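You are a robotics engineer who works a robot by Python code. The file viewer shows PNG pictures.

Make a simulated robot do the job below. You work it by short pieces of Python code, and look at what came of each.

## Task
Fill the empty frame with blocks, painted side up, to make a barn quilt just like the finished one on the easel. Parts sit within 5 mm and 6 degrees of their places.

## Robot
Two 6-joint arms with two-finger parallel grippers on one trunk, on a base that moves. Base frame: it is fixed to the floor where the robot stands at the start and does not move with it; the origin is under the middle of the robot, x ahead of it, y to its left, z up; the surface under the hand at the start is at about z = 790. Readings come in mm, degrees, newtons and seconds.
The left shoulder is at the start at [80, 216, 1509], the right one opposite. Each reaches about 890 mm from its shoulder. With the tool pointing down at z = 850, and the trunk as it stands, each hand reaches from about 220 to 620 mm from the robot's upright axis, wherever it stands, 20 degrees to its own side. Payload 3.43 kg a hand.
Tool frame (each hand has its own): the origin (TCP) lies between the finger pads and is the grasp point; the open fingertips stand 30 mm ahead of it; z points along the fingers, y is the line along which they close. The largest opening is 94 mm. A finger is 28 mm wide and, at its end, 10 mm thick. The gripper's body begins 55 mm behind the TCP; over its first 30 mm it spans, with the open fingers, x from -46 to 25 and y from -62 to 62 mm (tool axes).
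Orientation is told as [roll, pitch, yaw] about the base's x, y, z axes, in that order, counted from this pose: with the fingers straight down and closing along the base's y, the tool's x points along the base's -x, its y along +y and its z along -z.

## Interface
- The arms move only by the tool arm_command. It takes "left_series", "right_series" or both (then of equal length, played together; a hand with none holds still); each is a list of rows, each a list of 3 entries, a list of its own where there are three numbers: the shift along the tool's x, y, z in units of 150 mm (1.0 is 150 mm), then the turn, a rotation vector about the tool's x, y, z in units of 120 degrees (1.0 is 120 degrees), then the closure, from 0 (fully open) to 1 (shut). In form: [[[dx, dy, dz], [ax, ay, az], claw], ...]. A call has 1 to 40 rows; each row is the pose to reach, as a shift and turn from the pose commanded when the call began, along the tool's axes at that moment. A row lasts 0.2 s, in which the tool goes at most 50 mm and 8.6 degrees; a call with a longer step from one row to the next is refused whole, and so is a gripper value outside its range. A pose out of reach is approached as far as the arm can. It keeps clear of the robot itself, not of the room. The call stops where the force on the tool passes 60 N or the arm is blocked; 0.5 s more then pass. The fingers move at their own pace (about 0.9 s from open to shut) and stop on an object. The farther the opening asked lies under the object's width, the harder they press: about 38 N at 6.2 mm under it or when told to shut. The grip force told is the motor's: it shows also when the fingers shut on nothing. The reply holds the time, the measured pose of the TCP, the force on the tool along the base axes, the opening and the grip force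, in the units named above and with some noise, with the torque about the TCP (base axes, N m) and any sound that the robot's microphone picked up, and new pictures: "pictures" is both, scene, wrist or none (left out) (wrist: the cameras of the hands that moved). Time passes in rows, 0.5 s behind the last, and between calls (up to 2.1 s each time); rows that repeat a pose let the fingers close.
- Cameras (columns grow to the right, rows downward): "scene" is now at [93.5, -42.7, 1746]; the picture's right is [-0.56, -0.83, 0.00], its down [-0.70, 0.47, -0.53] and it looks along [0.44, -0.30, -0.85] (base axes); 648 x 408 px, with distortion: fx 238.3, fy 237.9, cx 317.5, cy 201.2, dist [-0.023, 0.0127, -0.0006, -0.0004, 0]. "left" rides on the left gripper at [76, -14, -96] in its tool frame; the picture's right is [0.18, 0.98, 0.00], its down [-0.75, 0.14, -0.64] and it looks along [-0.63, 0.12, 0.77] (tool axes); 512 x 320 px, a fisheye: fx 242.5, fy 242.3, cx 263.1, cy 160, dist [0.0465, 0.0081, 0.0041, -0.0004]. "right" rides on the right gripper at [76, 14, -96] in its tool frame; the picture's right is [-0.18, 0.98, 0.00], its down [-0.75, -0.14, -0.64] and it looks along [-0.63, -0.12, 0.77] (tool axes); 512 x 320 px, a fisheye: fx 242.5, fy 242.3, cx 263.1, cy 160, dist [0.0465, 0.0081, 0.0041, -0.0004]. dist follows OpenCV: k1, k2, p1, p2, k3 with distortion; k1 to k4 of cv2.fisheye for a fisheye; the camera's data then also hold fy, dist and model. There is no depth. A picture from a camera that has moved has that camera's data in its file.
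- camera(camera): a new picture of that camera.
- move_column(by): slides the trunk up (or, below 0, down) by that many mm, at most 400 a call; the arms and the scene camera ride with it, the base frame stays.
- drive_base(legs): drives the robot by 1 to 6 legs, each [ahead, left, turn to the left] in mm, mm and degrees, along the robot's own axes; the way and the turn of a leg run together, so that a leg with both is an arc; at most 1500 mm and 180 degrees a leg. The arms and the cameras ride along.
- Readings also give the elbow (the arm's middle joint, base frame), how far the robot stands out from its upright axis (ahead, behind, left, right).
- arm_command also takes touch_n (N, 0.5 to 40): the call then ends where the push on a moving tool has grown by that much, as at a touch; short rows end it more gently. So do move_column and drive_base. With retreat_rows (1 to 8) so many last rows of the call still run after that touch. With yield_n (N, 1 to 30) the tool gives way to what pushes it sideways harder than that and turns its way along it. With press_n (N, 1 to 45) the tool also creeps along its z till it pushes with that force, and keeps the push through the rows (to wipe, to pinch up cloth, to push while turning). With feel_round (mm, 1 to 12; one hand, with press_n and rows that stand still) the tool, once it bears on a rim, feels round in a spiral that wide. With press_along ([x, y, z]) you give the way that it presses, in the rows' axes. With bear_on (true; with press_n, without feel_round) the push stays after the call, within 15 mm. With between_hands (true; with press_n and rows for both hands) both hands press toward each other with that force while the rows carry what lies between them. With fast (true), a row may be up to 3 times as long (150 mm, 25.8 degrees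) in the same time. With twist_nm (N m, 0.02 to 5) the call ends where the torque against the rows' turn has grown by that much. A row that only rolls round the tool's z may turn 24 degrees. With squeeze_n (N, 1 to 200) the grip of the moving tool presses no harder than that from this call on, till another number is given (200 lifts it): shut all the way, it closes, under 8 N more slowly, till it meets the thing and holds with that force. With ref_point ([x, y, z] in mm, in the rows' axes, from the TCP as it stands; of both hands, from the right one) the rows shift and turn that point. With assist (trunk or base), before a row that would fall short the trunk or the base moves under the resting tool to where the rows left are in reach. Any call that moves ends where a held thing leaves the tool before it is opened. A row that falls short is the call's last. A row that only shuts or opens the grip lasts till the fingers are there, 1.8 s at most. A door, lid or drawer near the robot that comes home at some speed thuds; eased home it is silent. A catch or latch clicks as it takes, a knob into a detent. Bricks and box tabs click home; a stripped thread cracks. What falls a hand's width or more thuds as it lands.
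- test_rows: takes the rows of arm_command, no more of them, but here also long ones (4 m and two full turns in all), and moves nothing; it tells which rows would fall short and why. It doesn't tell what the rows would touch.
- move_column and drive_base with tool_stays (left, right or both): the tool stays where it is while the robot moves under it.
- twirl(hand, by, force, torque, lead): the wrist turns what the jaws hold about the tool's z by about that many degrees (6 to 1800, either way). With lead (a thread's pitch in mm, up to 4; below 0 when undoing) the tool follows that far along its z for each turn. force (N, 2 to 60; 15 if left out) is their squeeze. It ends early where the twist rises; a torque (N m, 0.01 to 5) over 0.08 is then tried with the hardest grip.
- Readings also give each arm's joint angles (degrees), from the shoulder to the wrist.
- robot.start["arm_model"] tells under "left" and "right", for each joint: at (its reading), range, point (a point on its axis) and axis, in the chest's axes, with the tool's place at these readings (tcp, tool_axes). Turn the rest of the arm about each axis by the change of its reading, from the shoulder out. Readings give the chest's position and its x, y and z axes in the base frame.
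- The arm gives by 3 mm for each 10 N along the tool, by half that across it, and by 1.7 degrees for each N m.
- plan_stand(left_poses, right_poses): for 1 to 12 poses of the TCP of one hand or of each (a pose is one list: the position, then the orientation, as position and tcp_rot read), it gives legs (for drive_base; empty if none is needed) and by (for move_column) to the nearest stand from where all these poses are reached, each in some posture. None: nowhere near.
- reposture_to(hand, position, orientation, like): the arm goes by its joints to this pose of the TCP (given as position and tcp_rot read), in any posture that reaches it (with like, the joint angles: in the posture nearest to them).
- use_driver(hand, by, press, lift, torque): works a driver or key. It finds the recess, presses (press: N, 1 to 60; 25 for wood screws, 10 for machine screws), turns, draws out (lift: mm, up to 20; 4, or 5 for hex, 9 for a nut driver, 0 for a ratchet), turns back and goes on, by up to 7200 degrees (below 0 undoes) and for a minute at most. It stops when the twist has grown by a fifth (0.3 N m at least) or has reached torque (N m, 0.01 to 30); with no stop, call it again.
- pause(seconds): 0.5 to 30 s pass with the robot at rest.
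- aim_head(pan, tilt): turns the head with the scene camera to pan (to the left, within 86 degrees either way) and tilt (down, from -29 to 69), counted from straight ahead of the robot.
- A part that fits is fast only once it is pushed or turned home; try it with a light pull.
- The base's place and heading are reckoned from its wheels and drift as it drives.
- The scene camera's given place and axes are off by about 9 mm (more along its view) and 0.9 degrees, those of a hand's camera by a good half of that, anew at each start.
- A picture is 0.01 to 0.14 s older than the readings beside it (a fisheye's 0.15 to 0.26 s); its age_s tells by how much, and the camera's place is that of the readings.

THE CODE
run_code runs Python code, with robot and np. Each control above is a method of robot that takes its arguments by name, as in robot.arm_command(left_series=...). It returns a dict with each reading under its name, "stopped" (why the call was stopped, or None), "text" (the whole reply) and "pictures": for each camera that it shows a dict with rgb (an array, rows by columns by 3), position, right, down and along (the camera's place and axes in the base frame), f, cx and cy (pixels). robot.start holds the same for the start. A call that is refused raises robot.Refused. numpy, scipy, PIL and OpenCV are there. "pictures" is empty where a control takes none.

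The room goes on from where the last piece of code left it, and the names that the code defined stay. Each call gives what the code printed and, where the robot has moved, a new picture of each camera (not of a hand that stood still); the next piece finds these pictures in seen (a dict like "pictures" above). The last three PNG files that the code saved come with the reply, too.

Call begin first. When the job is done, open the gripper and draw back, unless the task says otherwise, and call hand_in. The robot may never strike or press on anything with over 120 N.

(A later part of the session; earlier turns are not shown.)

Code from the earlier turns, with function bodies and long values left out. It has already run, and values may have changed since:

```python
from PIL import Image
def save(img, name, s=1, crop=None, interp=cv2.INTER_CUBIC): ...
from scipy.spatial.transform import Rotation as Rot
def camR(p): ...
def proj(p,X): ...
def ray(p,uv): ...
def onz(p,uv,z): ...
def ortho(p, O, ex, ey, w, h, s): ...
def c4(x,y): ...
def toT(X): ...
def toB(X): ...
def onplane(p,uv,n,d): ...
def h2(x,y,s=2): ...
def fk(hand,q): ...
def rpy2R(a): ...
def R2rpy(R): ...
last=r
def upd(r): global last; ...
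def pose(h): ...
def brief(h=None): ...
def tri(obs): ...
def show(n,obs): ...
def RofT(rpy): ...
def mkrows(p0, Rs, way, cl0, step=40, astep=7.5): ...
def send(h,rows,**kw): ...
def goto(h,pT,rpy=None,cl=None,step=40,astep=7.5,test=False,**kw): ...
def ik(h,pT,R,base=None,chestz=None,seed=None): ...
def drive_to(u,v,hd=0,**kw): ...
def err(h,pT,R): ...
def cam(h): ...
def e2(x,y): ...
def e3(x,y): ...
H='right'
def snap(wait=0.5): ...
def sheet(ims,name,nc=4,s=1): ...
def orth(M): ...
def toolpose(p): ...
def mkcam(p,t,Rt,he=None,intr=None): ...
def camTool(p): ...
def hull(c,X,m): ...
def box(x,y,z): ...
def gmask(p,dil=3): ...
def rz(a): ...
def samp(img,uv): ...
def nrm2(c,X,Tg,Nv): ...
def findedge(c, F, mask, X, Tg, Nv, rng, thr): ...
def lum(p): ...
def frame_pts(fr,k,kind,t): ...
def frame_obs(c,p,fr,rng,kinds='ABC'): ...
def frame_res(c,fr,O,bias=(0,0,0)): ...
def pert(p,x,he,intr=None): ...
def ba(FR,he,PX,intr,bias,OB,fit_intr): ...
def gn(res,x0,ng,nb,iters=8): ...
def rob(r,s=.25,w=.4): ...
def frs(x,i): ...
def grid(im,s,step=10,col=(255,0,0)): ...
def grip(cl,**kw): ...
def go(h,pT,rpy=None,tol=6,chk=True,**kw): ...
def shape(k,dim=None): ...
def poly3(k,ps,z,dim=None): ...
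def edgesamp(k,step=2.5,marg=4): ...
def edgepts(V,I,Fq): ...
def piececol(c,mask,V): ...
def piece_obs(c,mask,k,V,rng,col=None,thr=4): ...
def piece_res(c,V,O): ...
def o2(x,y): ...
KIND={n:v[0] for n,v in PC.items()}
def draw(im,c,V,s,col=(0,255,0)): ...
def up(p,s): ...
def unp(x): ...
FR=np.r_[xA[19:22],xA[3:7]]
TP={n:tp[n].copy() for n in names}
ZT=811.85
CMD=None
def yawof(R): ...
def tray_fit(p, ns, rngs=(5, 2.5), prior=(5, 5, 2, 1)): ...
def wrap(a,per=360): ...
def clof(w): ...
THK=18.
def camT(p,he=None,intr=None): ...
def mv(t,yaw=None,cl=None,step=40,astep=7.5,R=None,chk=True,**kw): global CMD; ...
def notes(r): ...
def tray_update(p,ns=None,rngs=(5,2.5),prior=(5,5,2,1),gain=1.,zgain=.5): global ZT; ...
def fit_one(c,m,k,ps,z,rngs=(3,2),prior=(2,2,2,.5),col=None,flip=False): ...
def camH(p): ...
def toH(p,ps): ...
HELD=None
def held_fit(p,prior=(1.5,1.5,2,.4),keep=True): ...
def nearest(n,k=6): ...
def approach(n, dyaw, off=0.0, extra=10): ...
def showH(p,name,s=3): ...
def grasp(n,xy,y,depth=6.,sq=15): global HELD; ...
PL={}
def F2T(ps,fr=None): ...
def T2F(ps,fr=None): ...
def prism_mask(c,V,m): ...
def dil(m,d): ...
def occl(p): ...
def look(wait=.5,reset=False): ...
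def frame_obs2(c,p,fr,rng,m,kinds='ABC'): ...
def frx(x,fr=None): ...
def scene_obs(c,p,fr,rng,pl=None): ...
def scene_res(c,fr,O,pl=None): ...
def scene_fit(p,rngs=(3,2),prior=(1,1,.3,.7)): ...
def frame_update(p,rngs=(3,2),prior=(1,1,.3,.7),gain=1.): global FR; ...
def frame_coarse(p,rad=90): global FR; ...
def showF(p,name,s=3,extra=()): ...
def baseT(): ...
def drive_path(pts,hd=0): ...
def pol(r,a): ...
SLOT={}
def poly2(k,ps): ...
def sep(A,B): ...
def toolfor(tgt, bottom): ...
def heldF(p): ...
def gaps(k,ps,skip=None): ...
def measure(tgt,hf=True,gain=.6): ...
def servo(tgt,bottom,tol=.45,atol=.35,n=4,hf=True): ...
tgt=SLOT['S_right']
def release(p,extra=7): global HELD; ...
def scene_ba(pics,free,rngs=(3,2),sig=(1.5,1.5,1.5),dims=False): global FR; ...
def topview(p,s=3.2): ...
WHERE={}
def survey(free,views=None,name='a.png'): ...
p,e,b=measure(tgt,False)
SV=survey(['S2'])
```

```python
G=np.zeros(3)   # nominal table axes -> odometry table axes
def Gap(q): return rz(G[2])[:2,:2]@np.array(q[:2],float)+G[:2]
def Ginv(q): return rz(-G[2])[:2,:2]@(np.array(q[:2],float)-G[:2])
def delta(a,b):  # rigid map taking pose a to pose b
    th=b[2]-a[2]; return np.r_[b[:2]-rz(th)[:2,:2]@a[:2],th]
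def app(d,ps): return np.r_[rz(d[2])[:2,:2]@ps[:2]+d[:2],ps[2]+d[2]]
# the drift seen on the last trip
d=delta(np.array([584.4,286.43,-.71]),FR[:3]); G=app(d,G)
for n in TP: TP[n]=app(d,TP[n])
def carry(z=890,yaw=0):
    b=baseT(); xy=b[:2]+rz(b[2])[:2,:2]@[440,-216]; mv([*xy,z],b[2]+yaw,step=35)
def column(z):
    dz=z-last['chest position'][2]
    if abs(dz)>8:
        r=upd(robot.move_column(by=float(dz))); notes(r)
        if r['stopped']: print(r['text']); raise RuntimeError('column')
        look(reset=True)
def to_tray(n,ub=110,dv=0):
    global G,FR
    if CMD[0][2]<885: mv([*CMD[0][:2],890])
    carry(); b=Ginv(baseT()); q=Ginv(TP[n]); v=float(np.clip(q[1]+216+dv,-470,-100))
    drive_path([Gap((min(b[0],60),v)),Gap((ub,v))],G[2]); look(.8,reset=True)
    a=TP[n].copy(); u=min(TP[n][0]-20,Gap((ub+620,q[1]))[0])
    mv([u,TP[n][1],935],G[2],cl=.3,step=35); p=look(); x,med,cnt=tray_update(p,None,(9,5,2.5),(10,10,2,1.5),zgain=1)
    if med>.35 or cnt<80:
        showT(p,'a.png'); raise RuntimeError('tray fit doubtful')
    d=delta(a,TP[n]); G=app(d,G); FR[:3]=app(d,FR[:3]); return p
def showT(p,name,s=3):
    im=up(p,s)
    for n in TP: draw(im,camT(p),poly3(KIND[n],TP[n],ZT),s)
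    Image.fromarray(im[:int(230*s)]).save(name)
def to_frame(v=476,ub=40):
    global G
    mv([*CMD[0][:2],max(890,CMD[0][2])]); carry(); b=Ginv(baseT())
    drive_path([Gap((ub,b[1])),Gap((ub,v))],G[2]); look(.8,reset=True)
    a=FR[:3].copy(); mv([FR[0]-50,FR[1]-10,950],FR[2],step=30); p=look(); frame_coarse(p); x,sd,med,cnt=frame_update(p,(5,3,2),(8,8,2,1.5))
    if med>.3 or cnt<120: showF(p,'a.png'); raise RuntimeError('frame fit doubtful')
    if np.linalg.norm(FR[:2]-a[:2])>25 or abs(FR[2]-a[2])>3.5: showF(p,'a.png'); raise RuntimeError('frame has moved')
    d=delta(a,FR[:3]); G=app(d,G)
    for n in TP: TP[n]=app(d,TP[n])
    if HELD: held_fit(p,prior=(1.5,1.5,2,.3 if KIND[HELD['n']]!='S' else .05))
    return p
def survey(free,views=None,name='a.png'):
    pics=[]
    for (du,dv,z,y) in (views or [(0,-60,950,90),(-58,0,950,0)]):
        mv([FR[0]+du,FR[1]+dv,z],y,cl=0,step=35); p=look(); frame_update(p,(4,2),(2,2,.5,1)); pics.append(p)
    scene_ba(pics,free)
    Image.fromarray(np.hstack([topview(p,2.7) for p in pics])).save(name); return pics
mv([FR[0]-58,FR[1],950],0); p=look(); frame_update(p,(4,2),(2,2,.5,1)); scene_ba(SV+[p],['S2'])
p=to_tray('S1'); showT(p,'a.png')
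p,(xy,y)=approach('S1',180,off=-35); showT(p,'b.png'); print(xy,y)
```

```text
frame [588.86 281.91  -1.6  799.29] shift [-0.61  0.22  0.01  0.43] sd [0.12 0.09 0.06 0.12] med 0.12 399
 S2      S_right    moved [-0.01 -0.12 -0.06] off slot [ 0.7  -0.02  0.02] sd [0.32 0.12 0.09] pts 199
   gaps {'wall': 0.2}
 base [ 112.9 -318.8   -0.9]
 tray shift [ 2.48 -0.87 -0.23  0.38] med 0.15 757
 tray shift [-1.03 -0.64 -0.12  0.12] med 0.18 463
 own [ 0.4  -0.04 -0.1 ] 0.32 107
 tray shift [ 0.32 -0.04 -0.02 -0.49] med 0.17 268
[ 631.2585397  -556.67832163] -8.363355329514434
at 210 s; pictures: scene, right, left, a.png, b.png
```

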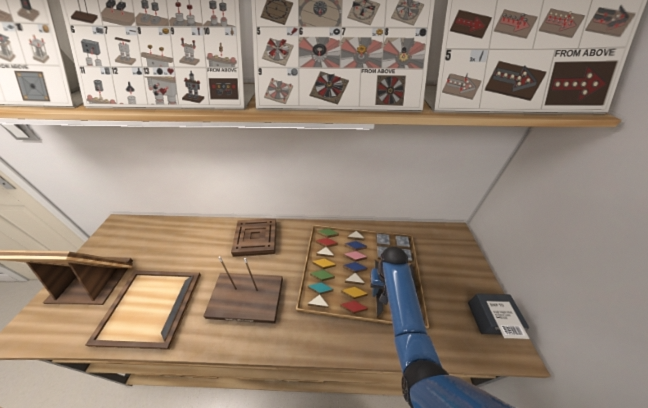

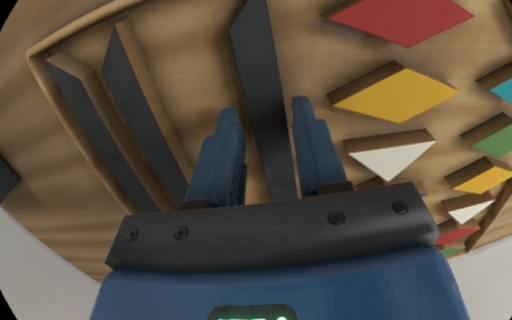

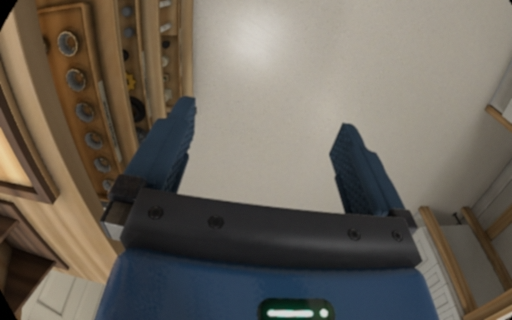

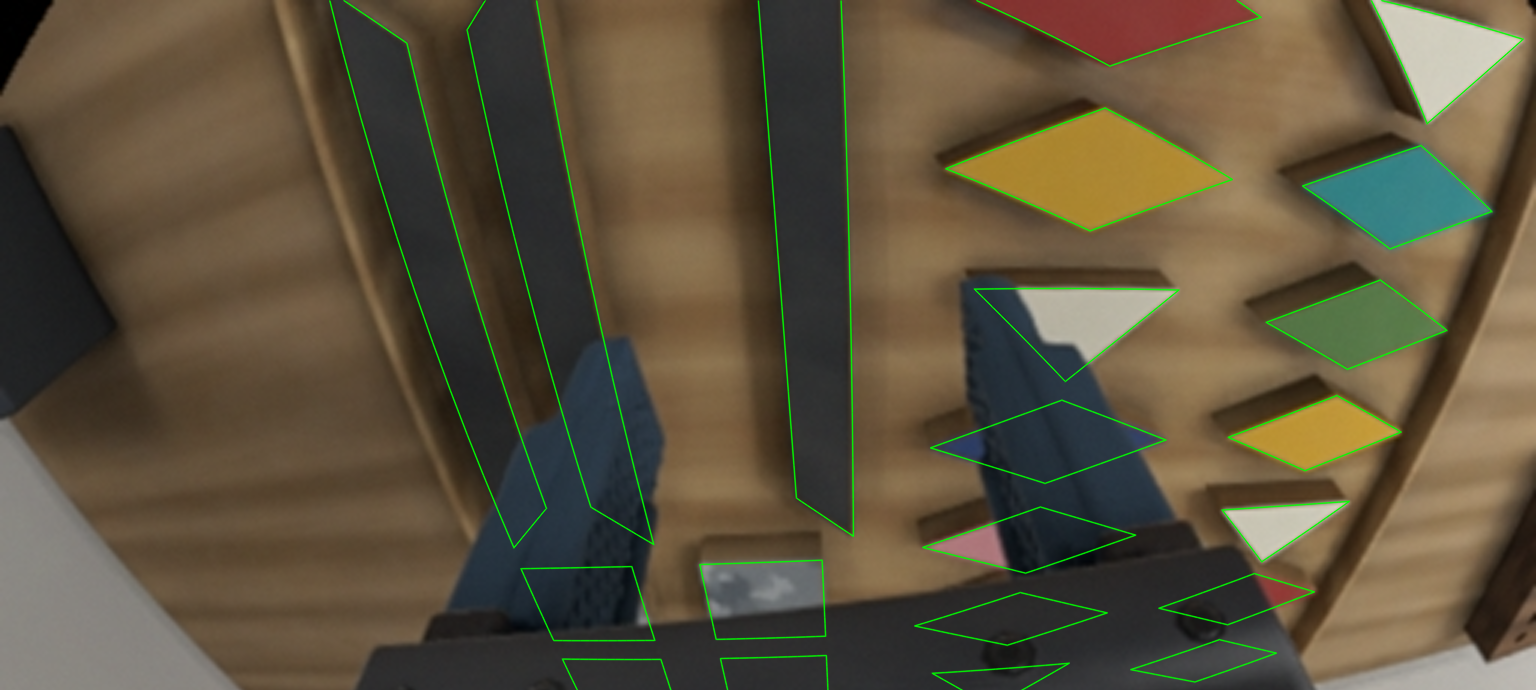

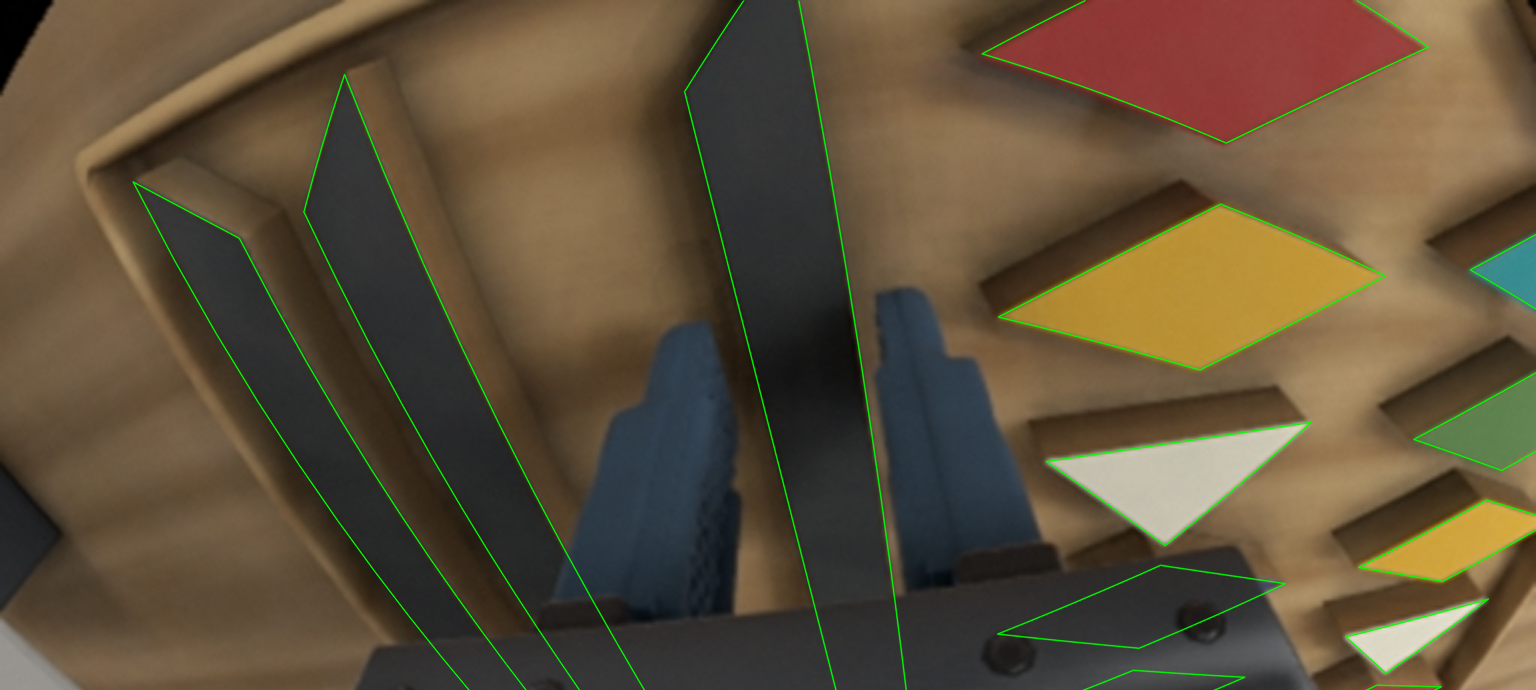

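```python
CARRYYAW=0
def carry(z=890):
    b=baseT(); xy=b[:2]+rz(b[2])[:2,:2]@[440,-216]; mv([*xy,z],b[2]+(60 if HELD and KIND[HELD['n']]=='S' else 0),step=35)
p=grasp('S1',xy,y,6.3,30); showH(p,'b.png')
p=to_frame(v=520); showF(p,'a.png')
```

```text
tray shift [ 1.18  0.69 -0.08 -0.16] med 0.18 373
 before [  36.45    1.27 -179.93] -25.34 0.37 71
 grip 22.1 29.9 [0.17, 0.09, 0.11]
 held [  36.49   -0.34 -179.77] z -25.33 med 0.09 39 open 22.1
 F [-0.05, -0.21, -0.76]
 base [ 52.8 514.6  -0.6]
 coarse 0.79 -1.0 [ -0.8 -17. ]
 frame [593.88 264.11  -2.89 799.26] shift [ 0.25 -0.64 -0.05 -0.03] sd [0.16 0.06 0.06 0.12] med 0.09 345
 held [  36.4    -0.28 -179.94] z -25.32 med 0.13 39 open 22.1
at 228 s; pictures: scene, right, left, b.png, a.png
```

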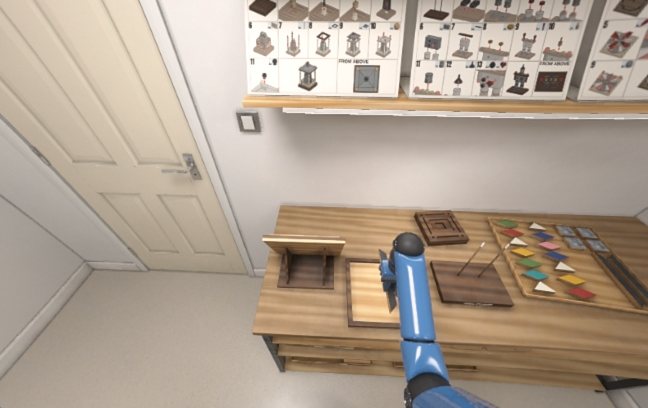

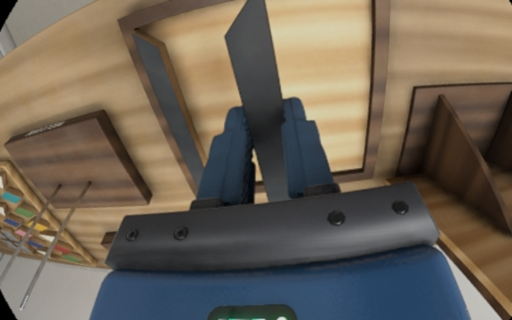

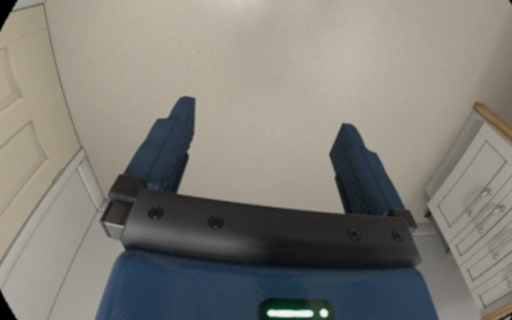

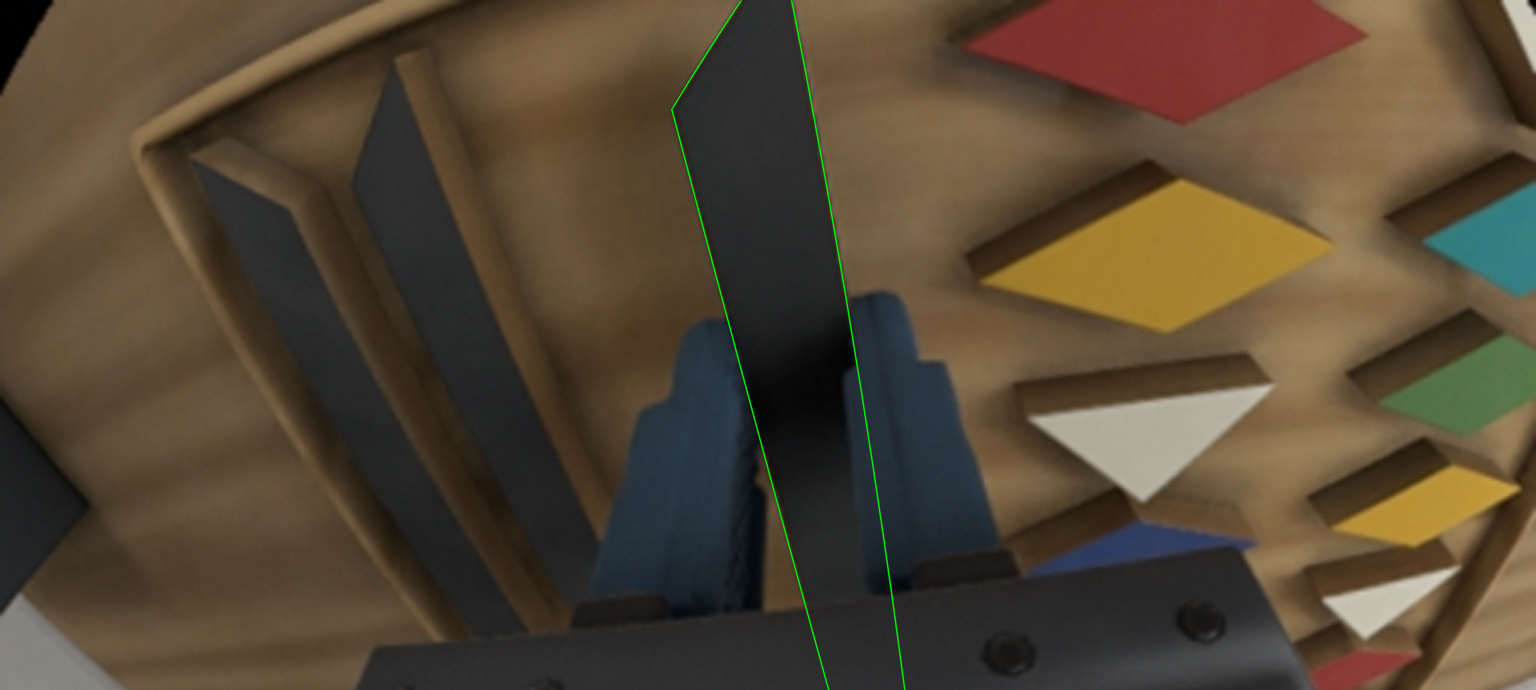

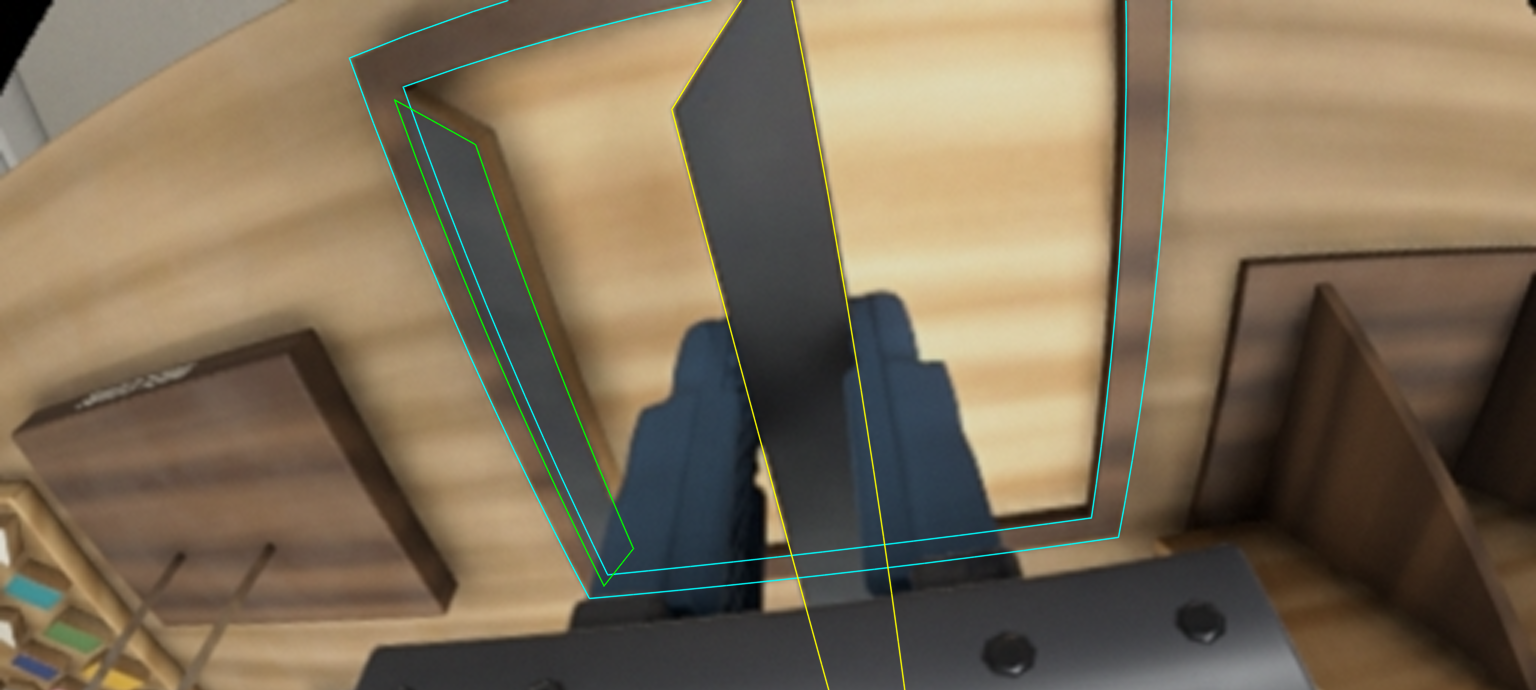

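```python
sc=seen['scene']
print('easel corner',T2F(np.r_[toT(onz(sc,[(346,243)],1037))[0,:2],0]).round(),'frame corner check',T2F(np.r_[toT(onz(sc,[(347,258)],809))[0,:2],0]).round())
tgt=SLOT['S_left']+[0,-1.8,0]
t,y=toolfor(tgt,30); print(t,y,ik(H,t,[0,0,y]))
mv(t+[0,-45,0],y,step=25); measure(tgt,False)
t,y=toolfor(tgt,25); mv(t,y,step=5,touch_n=3); measure(tgt,False)
t,y=toolfor(tgt,12); mv(t,y,step=5,touch_n=3); p,e,b=servo(tgt,12,.7,.2,n=2,hf=False); showF(p,'a.png')
save(robot.camera(camera='scene')['pictures']['scene']['rgb'],'b.png',5,(250,200,450,350))
```

```text
easel corner [ 25. 153.   3.] frame corner check [109. 125.   3.]
[562.83004817 371.22526249 872.58190807] -2.94549141981625 (array([-10.2,  13.2,   0. ,  82.2,   0. , -95.5,  12.5]), 0.0, array([[ 248.,  318., 1084.],
       [ 563.,  371., 1078.]]))
 frame [594.33 264.42  -2.94 799.4 ] shift [ 0.75  0.52 -0.09  0.24] sd [0.1  0.08 0.07 0.08] med 0.09 251
  err [  1.7  -44.7    0.19] bottom 29.6 {'wall': np.float64(0.5)} F [0.06, 0.29, -0.39]
 frame [594.31 263.96  -2.84 799.28] shift [-0.03 -0.77  0.17 -0.2 ] sd [0.07 0.14 0.08 0.15] med 0.19 207
  err [ 0.67  1.6  -0.33] bottom 25.7 {'wall': np.float64(-0.2)} F [0.05, 0.23, -1.04]
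 frame [594.15 263.81  -2.74 799.04] shift [-0.26 -0.26  0.17 -0.41] sd [0.07 0.13 0.08 0.11] med 0.11 197
  err [ 1.24  0.93 -0.32] bottom 12.3 {'wall': np.float64(0.5)} F [-0.01, -0.18, -0.17]
resync [2.3 3.8 0.7]
 frame [594.75 264.87  -2.77 799.43] shift [ 0.99  1.77 -0.05  0.67] sd [0.07 0.13 0.08 0.11] med 0.12 198
  err [0.46 1.41 0.19] bottom 12.3 {'wall': np.float64(0.3)} F [0.02, 0.32, -0.14]
 frame [594.9  265.37  -2.8  799.56] shift [ 0.25  0.83 -0.06  0.2 ] sd [0.07 0.13 0.08 0.11] med 0.13 199
  err [-0.4  -0.21  0.19] bottom 12.3 {'wall': np.float64(1.7)} F [0.18, -0.4, -0.74]
at 237 s; pictures: scene, right, a.png, b.png
```

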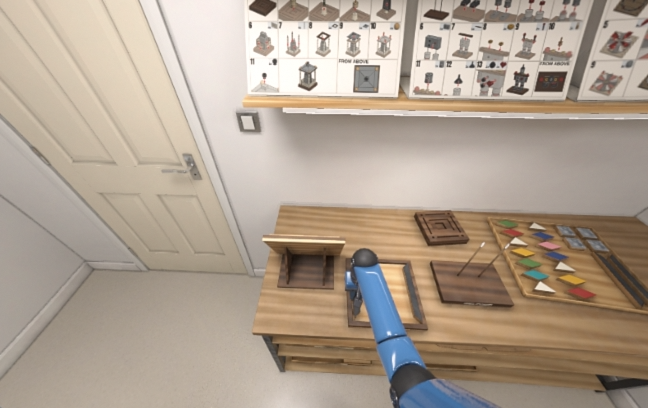

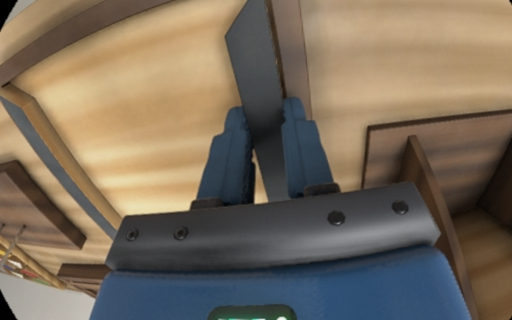

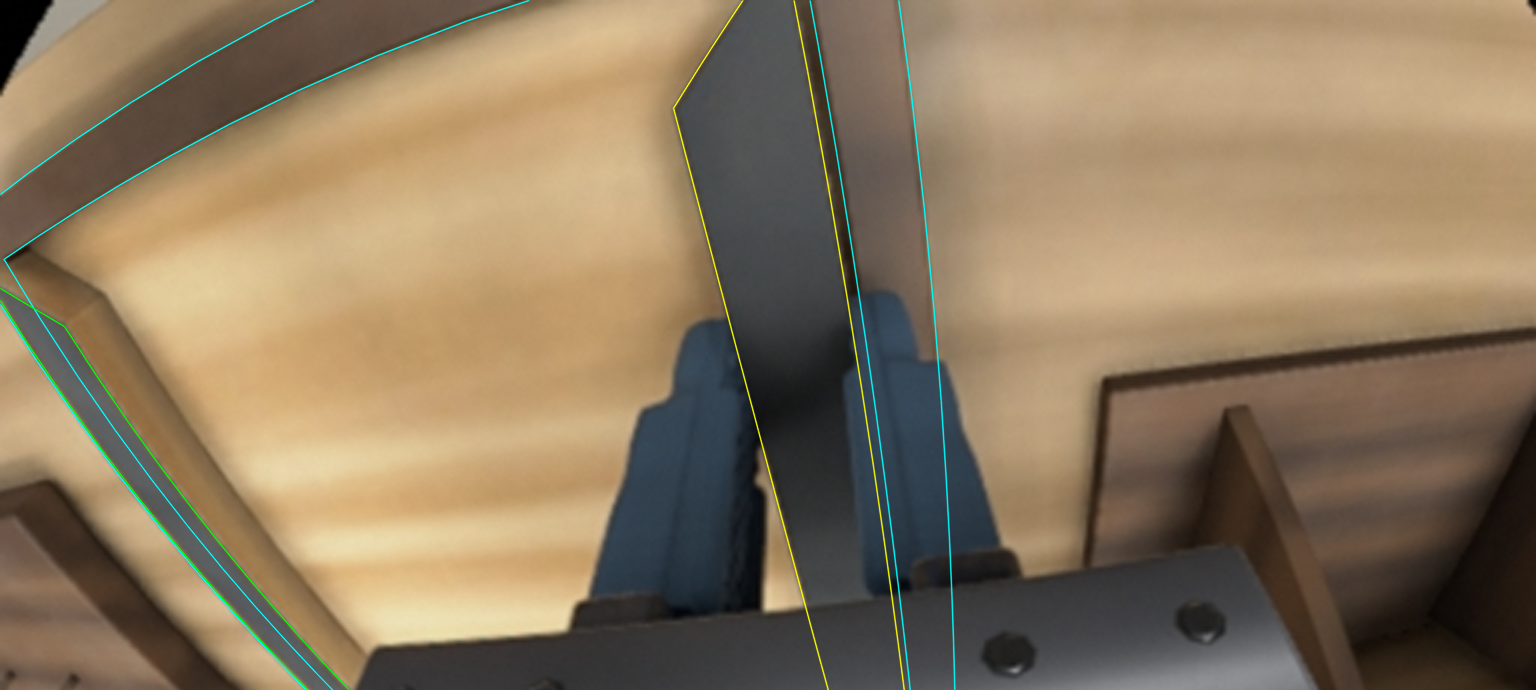

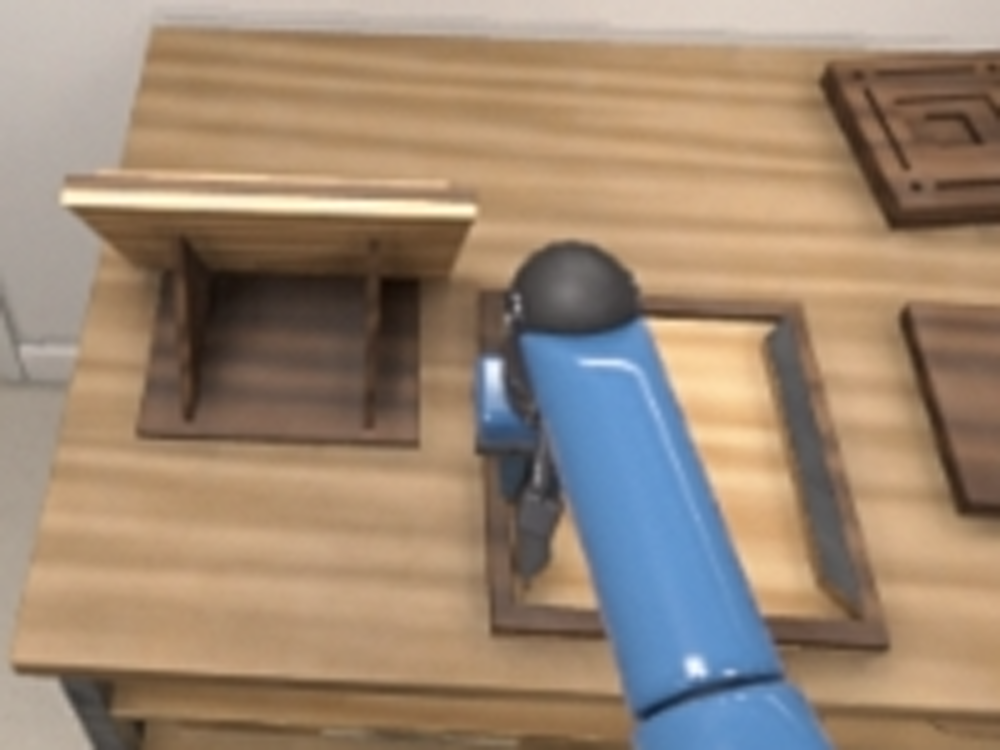

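```python
def Fmean(): return toT(last[H+'_mean force'])
def strip_finish(slot,tgt,b):
    out=SLOT[slot][:2]/np.linalg.norm(SLOT[slot][:2]); oT=rz(FR[2])[:2,:2]@out
    r=mv(CMD[0]+[0,0,1.0-b],step=1.5,touch_n=2.5); p,e,b=measure(SLOT[slot],False)
    if b>2.6: showF(p,'a.png'); raise RuntimeError('stuck high')
    for i in range(7):
        if Fmean()[:2]@oT<-1.2 and e[:2]@out>-.35: break
        if e[:2]@out>.6: break
        al=np.array([-out[1],out[0]]); d=out*max(.5,(.25-e[:2]@out)*.9)-al*(e[:2]@al)*(.7 if abs(e[:2]@al)>.5 else 0)
        mv(CMD[0]+np.r_[rz(FR[2])[:2,:2]@d,0],yawof(CMD[1])-(e[2]*.6 if abs(e[2])>.15 else 0)); p,e,b=measure(SLOT[slot],False)
    mv(CMD[0]+np.r_[-oT*.15,-max(0,b-.1)]); p,e,b=measure(SLOT[slot],False)
    WHERE[HELD['n']]=slot; return release(p)
n=strip_finish('S_left',tgt,b)
mv(CMD[0]+[0,-50,10],step=20); SV=survey(['S2','S1'])
```

```text
frame [594.85 266.21  -2.81 799.85] shift [-0.08  1.41 -0.02  0.48] sd [0.07 0.14 0.08 0.11] med 0.15 184
  err [ 0.65 -2.76  0.19] bottom 0.9 {'wall': np.float64(1.5)} F [-0.09, -0.05, -0.5]
 frame [595.04 266.43  -2.86 800.01] shift [ 0.31  0.36 -0.07  0.27] sd [0.06 0.13 0.08 0.11] med 0.14 187
  err [-0.46 -0.27  0.13] bottom 0.4 {'wall': np.float64(0.3)} F [-0.31, -0.24, -0.35]
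 frame [595.15 266.71  -2.87 800.04] shift [ 0.19  0.46 -0.03  0.06] sd [0.06 0.13 0.08 0.11] med 0.14 187
  err [-0.51 -0.25  0.14] bottom 0.5 {'wall': np.float64(0.2)} F [-0.36, -0.36, -0.26]
 frame [595.35 266.71  -2.79 799.77] shift [ 0.33  0.    0.13 -0.45] sd [0.06 0.13 0.07 0.11] med 0.18 189
  err [-0.24  0.1  -0.11] bottom 0.8 {'wall': np.float64(-0.1)} F [-0.72, -0.45, -0.26]
 frame [595.42 266.86  -2.78 799.56] shift [ 0.13  0.25  0.02 -0.36] sd [0.06 0.13 0.07 0.12] med 0.17 189
  err [-0.29  0.16 -0.1 ] bottom 1.1 {'wall': np.float64(-0.1)} F [-1.35, -2.39, -1.52]
 frame [595.44 266.87  -2.77 799.1 ] shift [ 0.03  0.03  0.01 -0.77] sd [0.06 0.13 0.07 0.12] med 0.18 189
  err [-0.24  0.13 -0.11] bottom 1.0 {'wall': np.float64(-0.1)} F [-1.77, -2.76, 0.3]
 frame [594.85 266.97  -2.85 799.72] shift [-0.59  0.1  -0.08  0.63] sd [0.09 0.08 0.05 0.12] med 0.14 409
 frame [594.6  267.14  -2.78 799.61] shift [-0.25  0.17  0.07 -0.11] sd [0.12 0.1  0.06 0.12] med 0.13 382
 S2      S_right    moved [-0.29  0.    0.03] off slot [ 0.42 -0.01  0.05] sd [0.31 0.19 0.1 ] pts 193
 S1      S_left     moved [ 0.36 -0.27  0.04] off slot [ 0.13 -0.14 -0.07] sd [0.45 0.21 0.15] pts 149
   gaps {'wall': 0.3}
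at 254 s; pictures: scene, right, a.png
```

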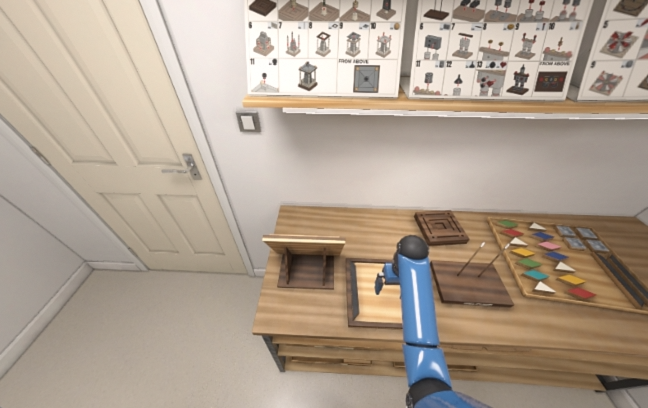

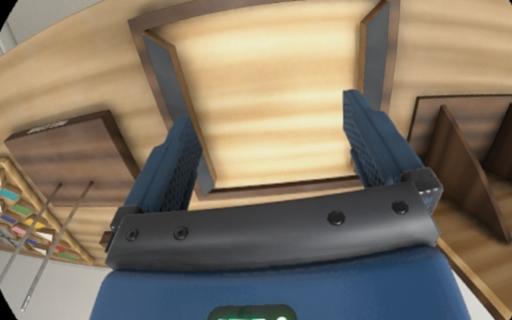

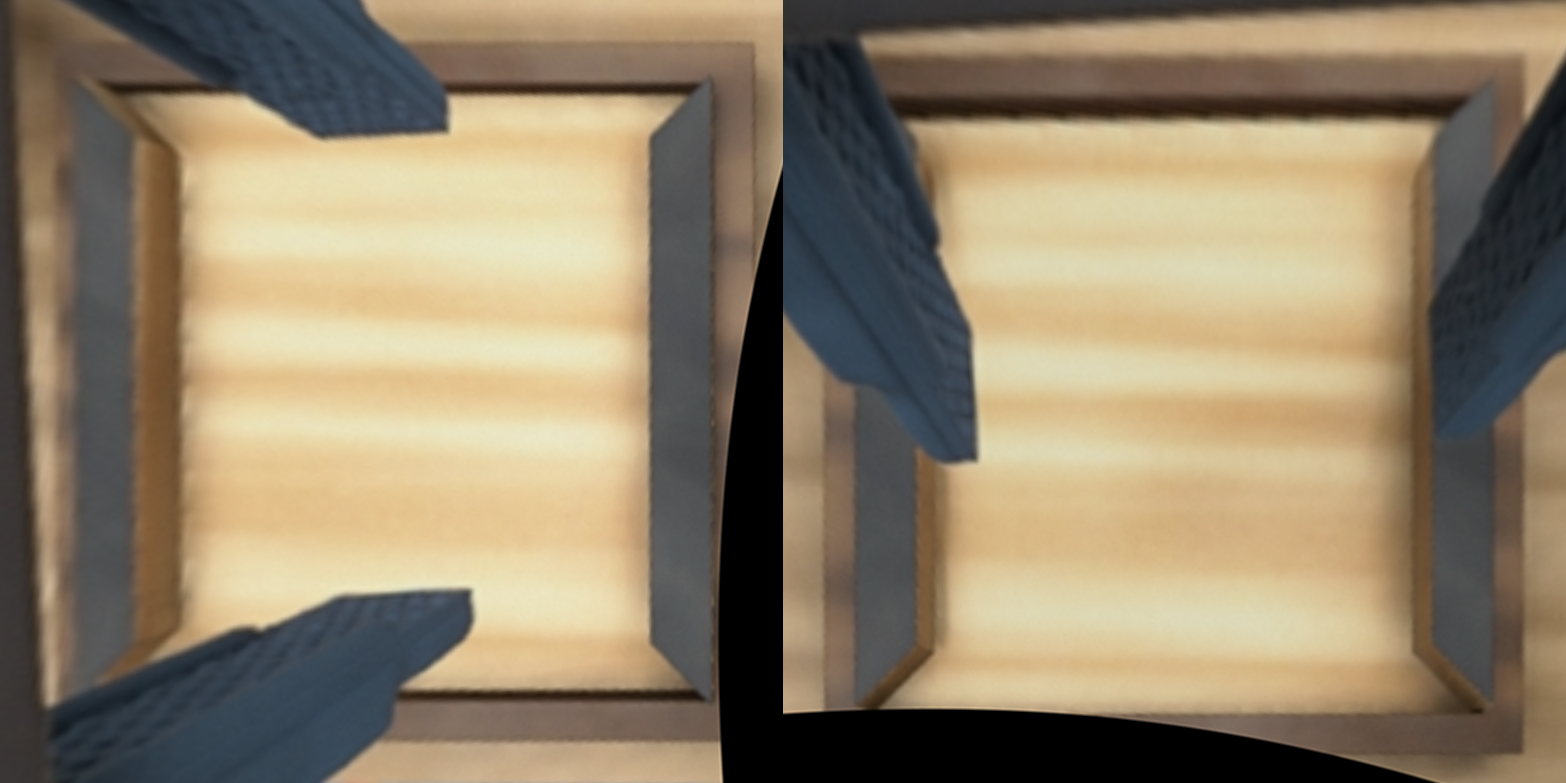

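```python
def strip_hover(slot,inset=1.2):
    out=SLOT[slot][:2]/np.linalg.norm(SLOT[slot][:2]); tgt=SLOT[slot]-np.r_[out*inset,0]
    t,y=toolfor(tgt,55); mv(t,y,step=30); measure(tgt,False)
    t,y=toolfor(tgt,21); mv(t,y,step=15); p,e,b=servo(tgt,21,.6,.22,n=4,hf=False); return tgt,p,e,b
to_tray('S3'); p,(xy,y)=approach('S3',180,off=-35)
p=grasp('S3',xy,y,6.3,30); showH(p,'b.png')
p=to_frame(v=470,ub=30)
tgt,p,e,b=strip_hover('S_near'); showF(p,'a.png')
```

```text
base [  90.2 -421.9   -3.6]
 tray shift [ 2.5   3.04 -0.06  0.15] med 0.11 855
 tray shift [ 0.66  0.17 -0.2   0.49] med 0.11 385
 own [-0.14 -0.02  0.04] 0.13 107
 tray shift [0.07 0.84 0.08 0.62] med 0.13 187
 tray shift [-1.31 -0.09  0.05 -0.19] med 0.13 316
 before [  34.19   -0.55 -179.88] -25.14 0.2 71
 grip 22.0 30.1 [-0.55, -0.03, 0.47]
 held [  33.92   -0.59 -180.35] z -25.15 med 0.23 38 open 22.0
 F [-0.06, -0.05, -0.24]
 base [ 45.4 485.   -2.2]
 coarse 0.8 -1.0 [ 15.2 -13. ]
 frame [614.9  257.21  -4.01 799.31] shift [ 1.79 -0.1  -0.17 -0.3 ] sd [0.11 0.07 0.05 0.13] med 0.14 348
 held [  34.     -0.42 -180.12] z -25.15 med 0.16 38 open 22.0
 frame [614.73 257.58  -4.14 799.38] shift [-0.28  0.62 -0.21  0.12] sd [0.13 0.08 0.06 0.13] med 0.1 319
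  err [ 0.54 -1.25 -0.  ] bottom 54.9 {'S2': np.float64(0.9), 'S1': np.float64(2.3), 'wall': np.float64(0.9)} F [0.3, -0.02, -0.64]
 frame [614.06 257.94  -4.1  798.91] shift [-1.11  0.6   0.05 -0.79] sd [0.12 0.07 0.06 0.1 ] med 0.09 308
  err [ 1.54 -0.69 -0.13] bottom 22.2 {'S2': np.float64(0.7), 'S1': np.float64(1.1), 'wall': np.float64(1.5)} F [0.02, 0.06, -0.28]
 frame [613.73 258.22  -4.1  798.79] shift [-0.55  0.47  0.01 -0.2 ] sd [0.12 0.07 0.06 0.1 ] med 0.09 308
  err [ 0.67 -0.64 -0.15] bottom 21.8 {'S2': np.float64(1.4), 'S1': np.float64(1.6), 'wall': np.float64(1.5)} F [-0.1, 0.46, -0.34]
 frame [614.02 257.9   -4.19 798.52] shift [ 0.49 -0.53 -0.15 -0.44] sd [0.12 0.07 0.06 0.1 ] med 0.09 312
  err [-0.56  0.36  0.35] bottom 22.4 {'S2': np.float64(2.2), 'S1': np.float64(2.3), 'wall': np.float64(0.2)} F [0.2, 0.16, -0.47]
 frame [614.3  257.69  -4.19 798.43] shift [ 0.46 -0.35 -0.   -0.16] sd [0.12 0.07 0.06 0.1 ] med 0.08 306
  err [-0.42  0.65 -0.01] bottom 22.4 {'S2': np.float64(2.9), 'S1': np.float64(1.7), 'wall': np.float64(1.0)} F [0.41, -0.1, -0.3]
 frame [614.13 257.78  -4.21 798.74] shift [-0.29  0.15 -0.04  0.51] sd [0.12 0.07 0.06 0.1 ] med 0.08 305
  err [-0.21 -0.51  0.02] bottom 21.8 {'S2': np.float64(1.9), 'S1': np.float64(2.4), 'wall': np.float64(1.2)} F [0.27, 0.21, -0.72]
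at 295 s; pictures: scene, right, left, b.png, a.png
```

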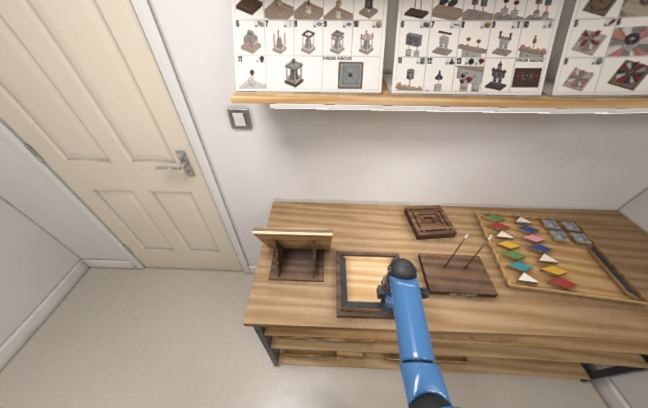

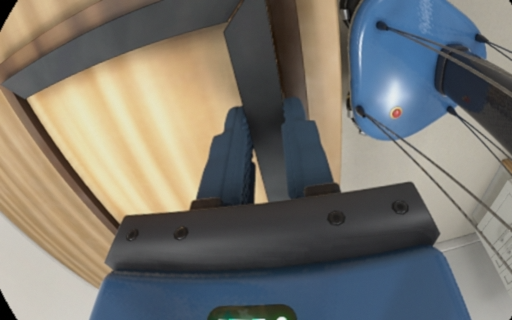

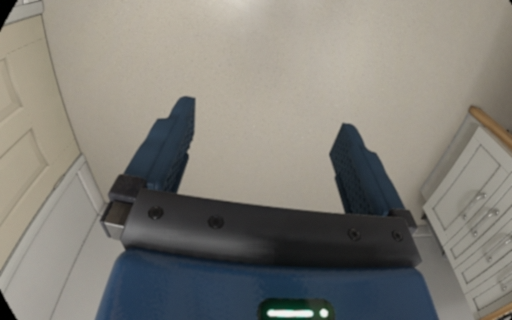

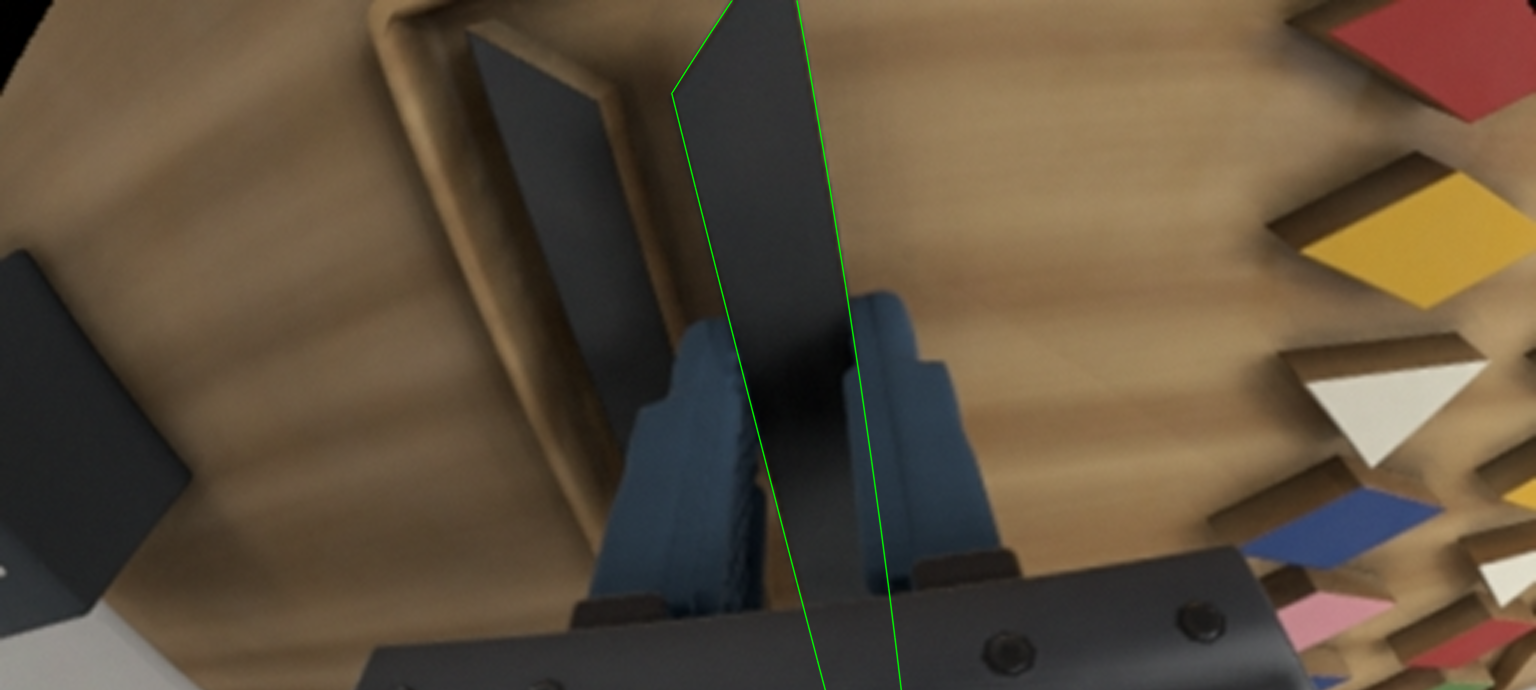

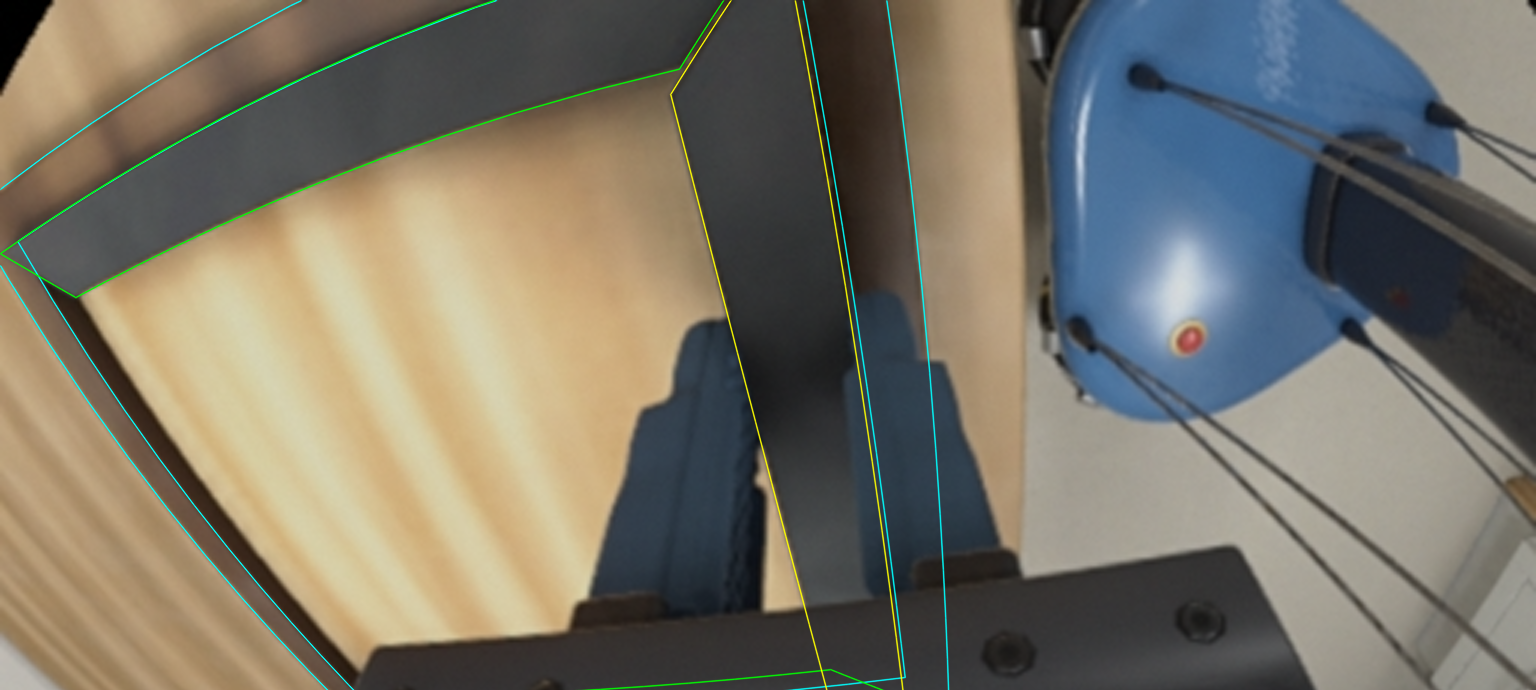

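```python
r=mv(CMD[0]+[0,0,12-b],step=1.5,touch_n=2); p,e,b=servo(tgt,12,.9,.3,n=1,hf=False)
n=strip_finish('S_near',tgt,b)
mv(CMD[0]+[20,0,25],step=20); SV=survey(['S2','S1','S3'])
```

```text
frame [613.85 257.83  -4.15 798.78] shift [-0.45  0.08  0.11  0.08] sd [0.12 0.07 0.06 0.1 ] med 0.09 297
  err [ 0.63 -0.18  0.01] bottom 12.3 {'S2': np.float64(1.5), 'S1': np.float64(1.5), 'wall': np.float64(1.9)} F [0.02, -0.45, -0.29]
 frame [614.22 257.45  -4.12 799.08] shift [ 0.62 -0.65  0.05  0.5 ] sd [0.13 0.06 0.07 0.09] med 0.1 281
  err [ 0.92  0.18 -0.05] bottom 0.5 {'S2': np.float64(2.5), 'S1': np.float64(1.8), 'wall': np.float64(1.1)} F [0.15, 0.1, -0.38]
 frame [614.16 257.35  -4.12 799.28] shift [-0.11 -0.16  0.    0.32] sd [0.13 0.06 0.07 0.1 ] med 0.1 283
  err [-0.33  0.1  -0.11] bottom 0.1 {'S2': np.float64(3.4), 'S1': np.float64(2.7), 'wall': np.float64(-0.3)} F [0.23, -0.12, -0.42]
 frame [614.09 257.7   -4.15 799.02] shift [-0.1   0.58 -0.05 -0.43] sd [0.12 0.06 0.07 0.09] med 0.11 284
  err [-0.45 -0.87 -0.05] bottom 0.7 {'S2': np.float64(2.7), 'S1': np.float64(3.6), 'wall': np.float64(-0.3)} F [1.27, -0.98, 0.17]
 frame [614.21 257.95  -4.12 798.96] shift [ 0.19  0.42  0.04 -0.09] sd [0.13 0.06 0.07 0.09] med 0.11 284
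  err [-0.4  -0.65 -0.12] bottom -0.1 {'S2': np.float64(2.9), 'S1': np.float64(3.3), 'wall': np.float64(-0.4)} F [0.49, -0.39, 0.16]
 frame [614.57 256.46  -4.09 798.46] shift [ 0.36 -1.49  0.03 -0.51] sd [0.08 0.08 0.04 0.11] med 0.12 435
 frame [613.8  257.2   -4.07 798.25] shift [-0.77  0.73  0.02 -0.21] sd [0.1  0.1  0.05 0.12] med 0.21 465
 S2      S_right    moved [ 0.15 -0.15  0.01] off slot [ 0.56 -0.17  0.06] sd [0.29 0.17 0.1 ] pts 188
 S1      S_left     moved [-0.05 -0.01 -0.02] off slot [ 0.07 -0.15 -0.08] sd [0.45 0.18 0.13] pts 159
 S3      S_near     moved [0.26 0.68 0.12] off slot [-0.13  0.03  0.  ] sd [0.18 0.34 0.11] pts 157
   gaps {'S2': 3.3, 'S1': 2.7, 'wall': 0.1}
at 311 s; pictures: scene, right, a.png
```

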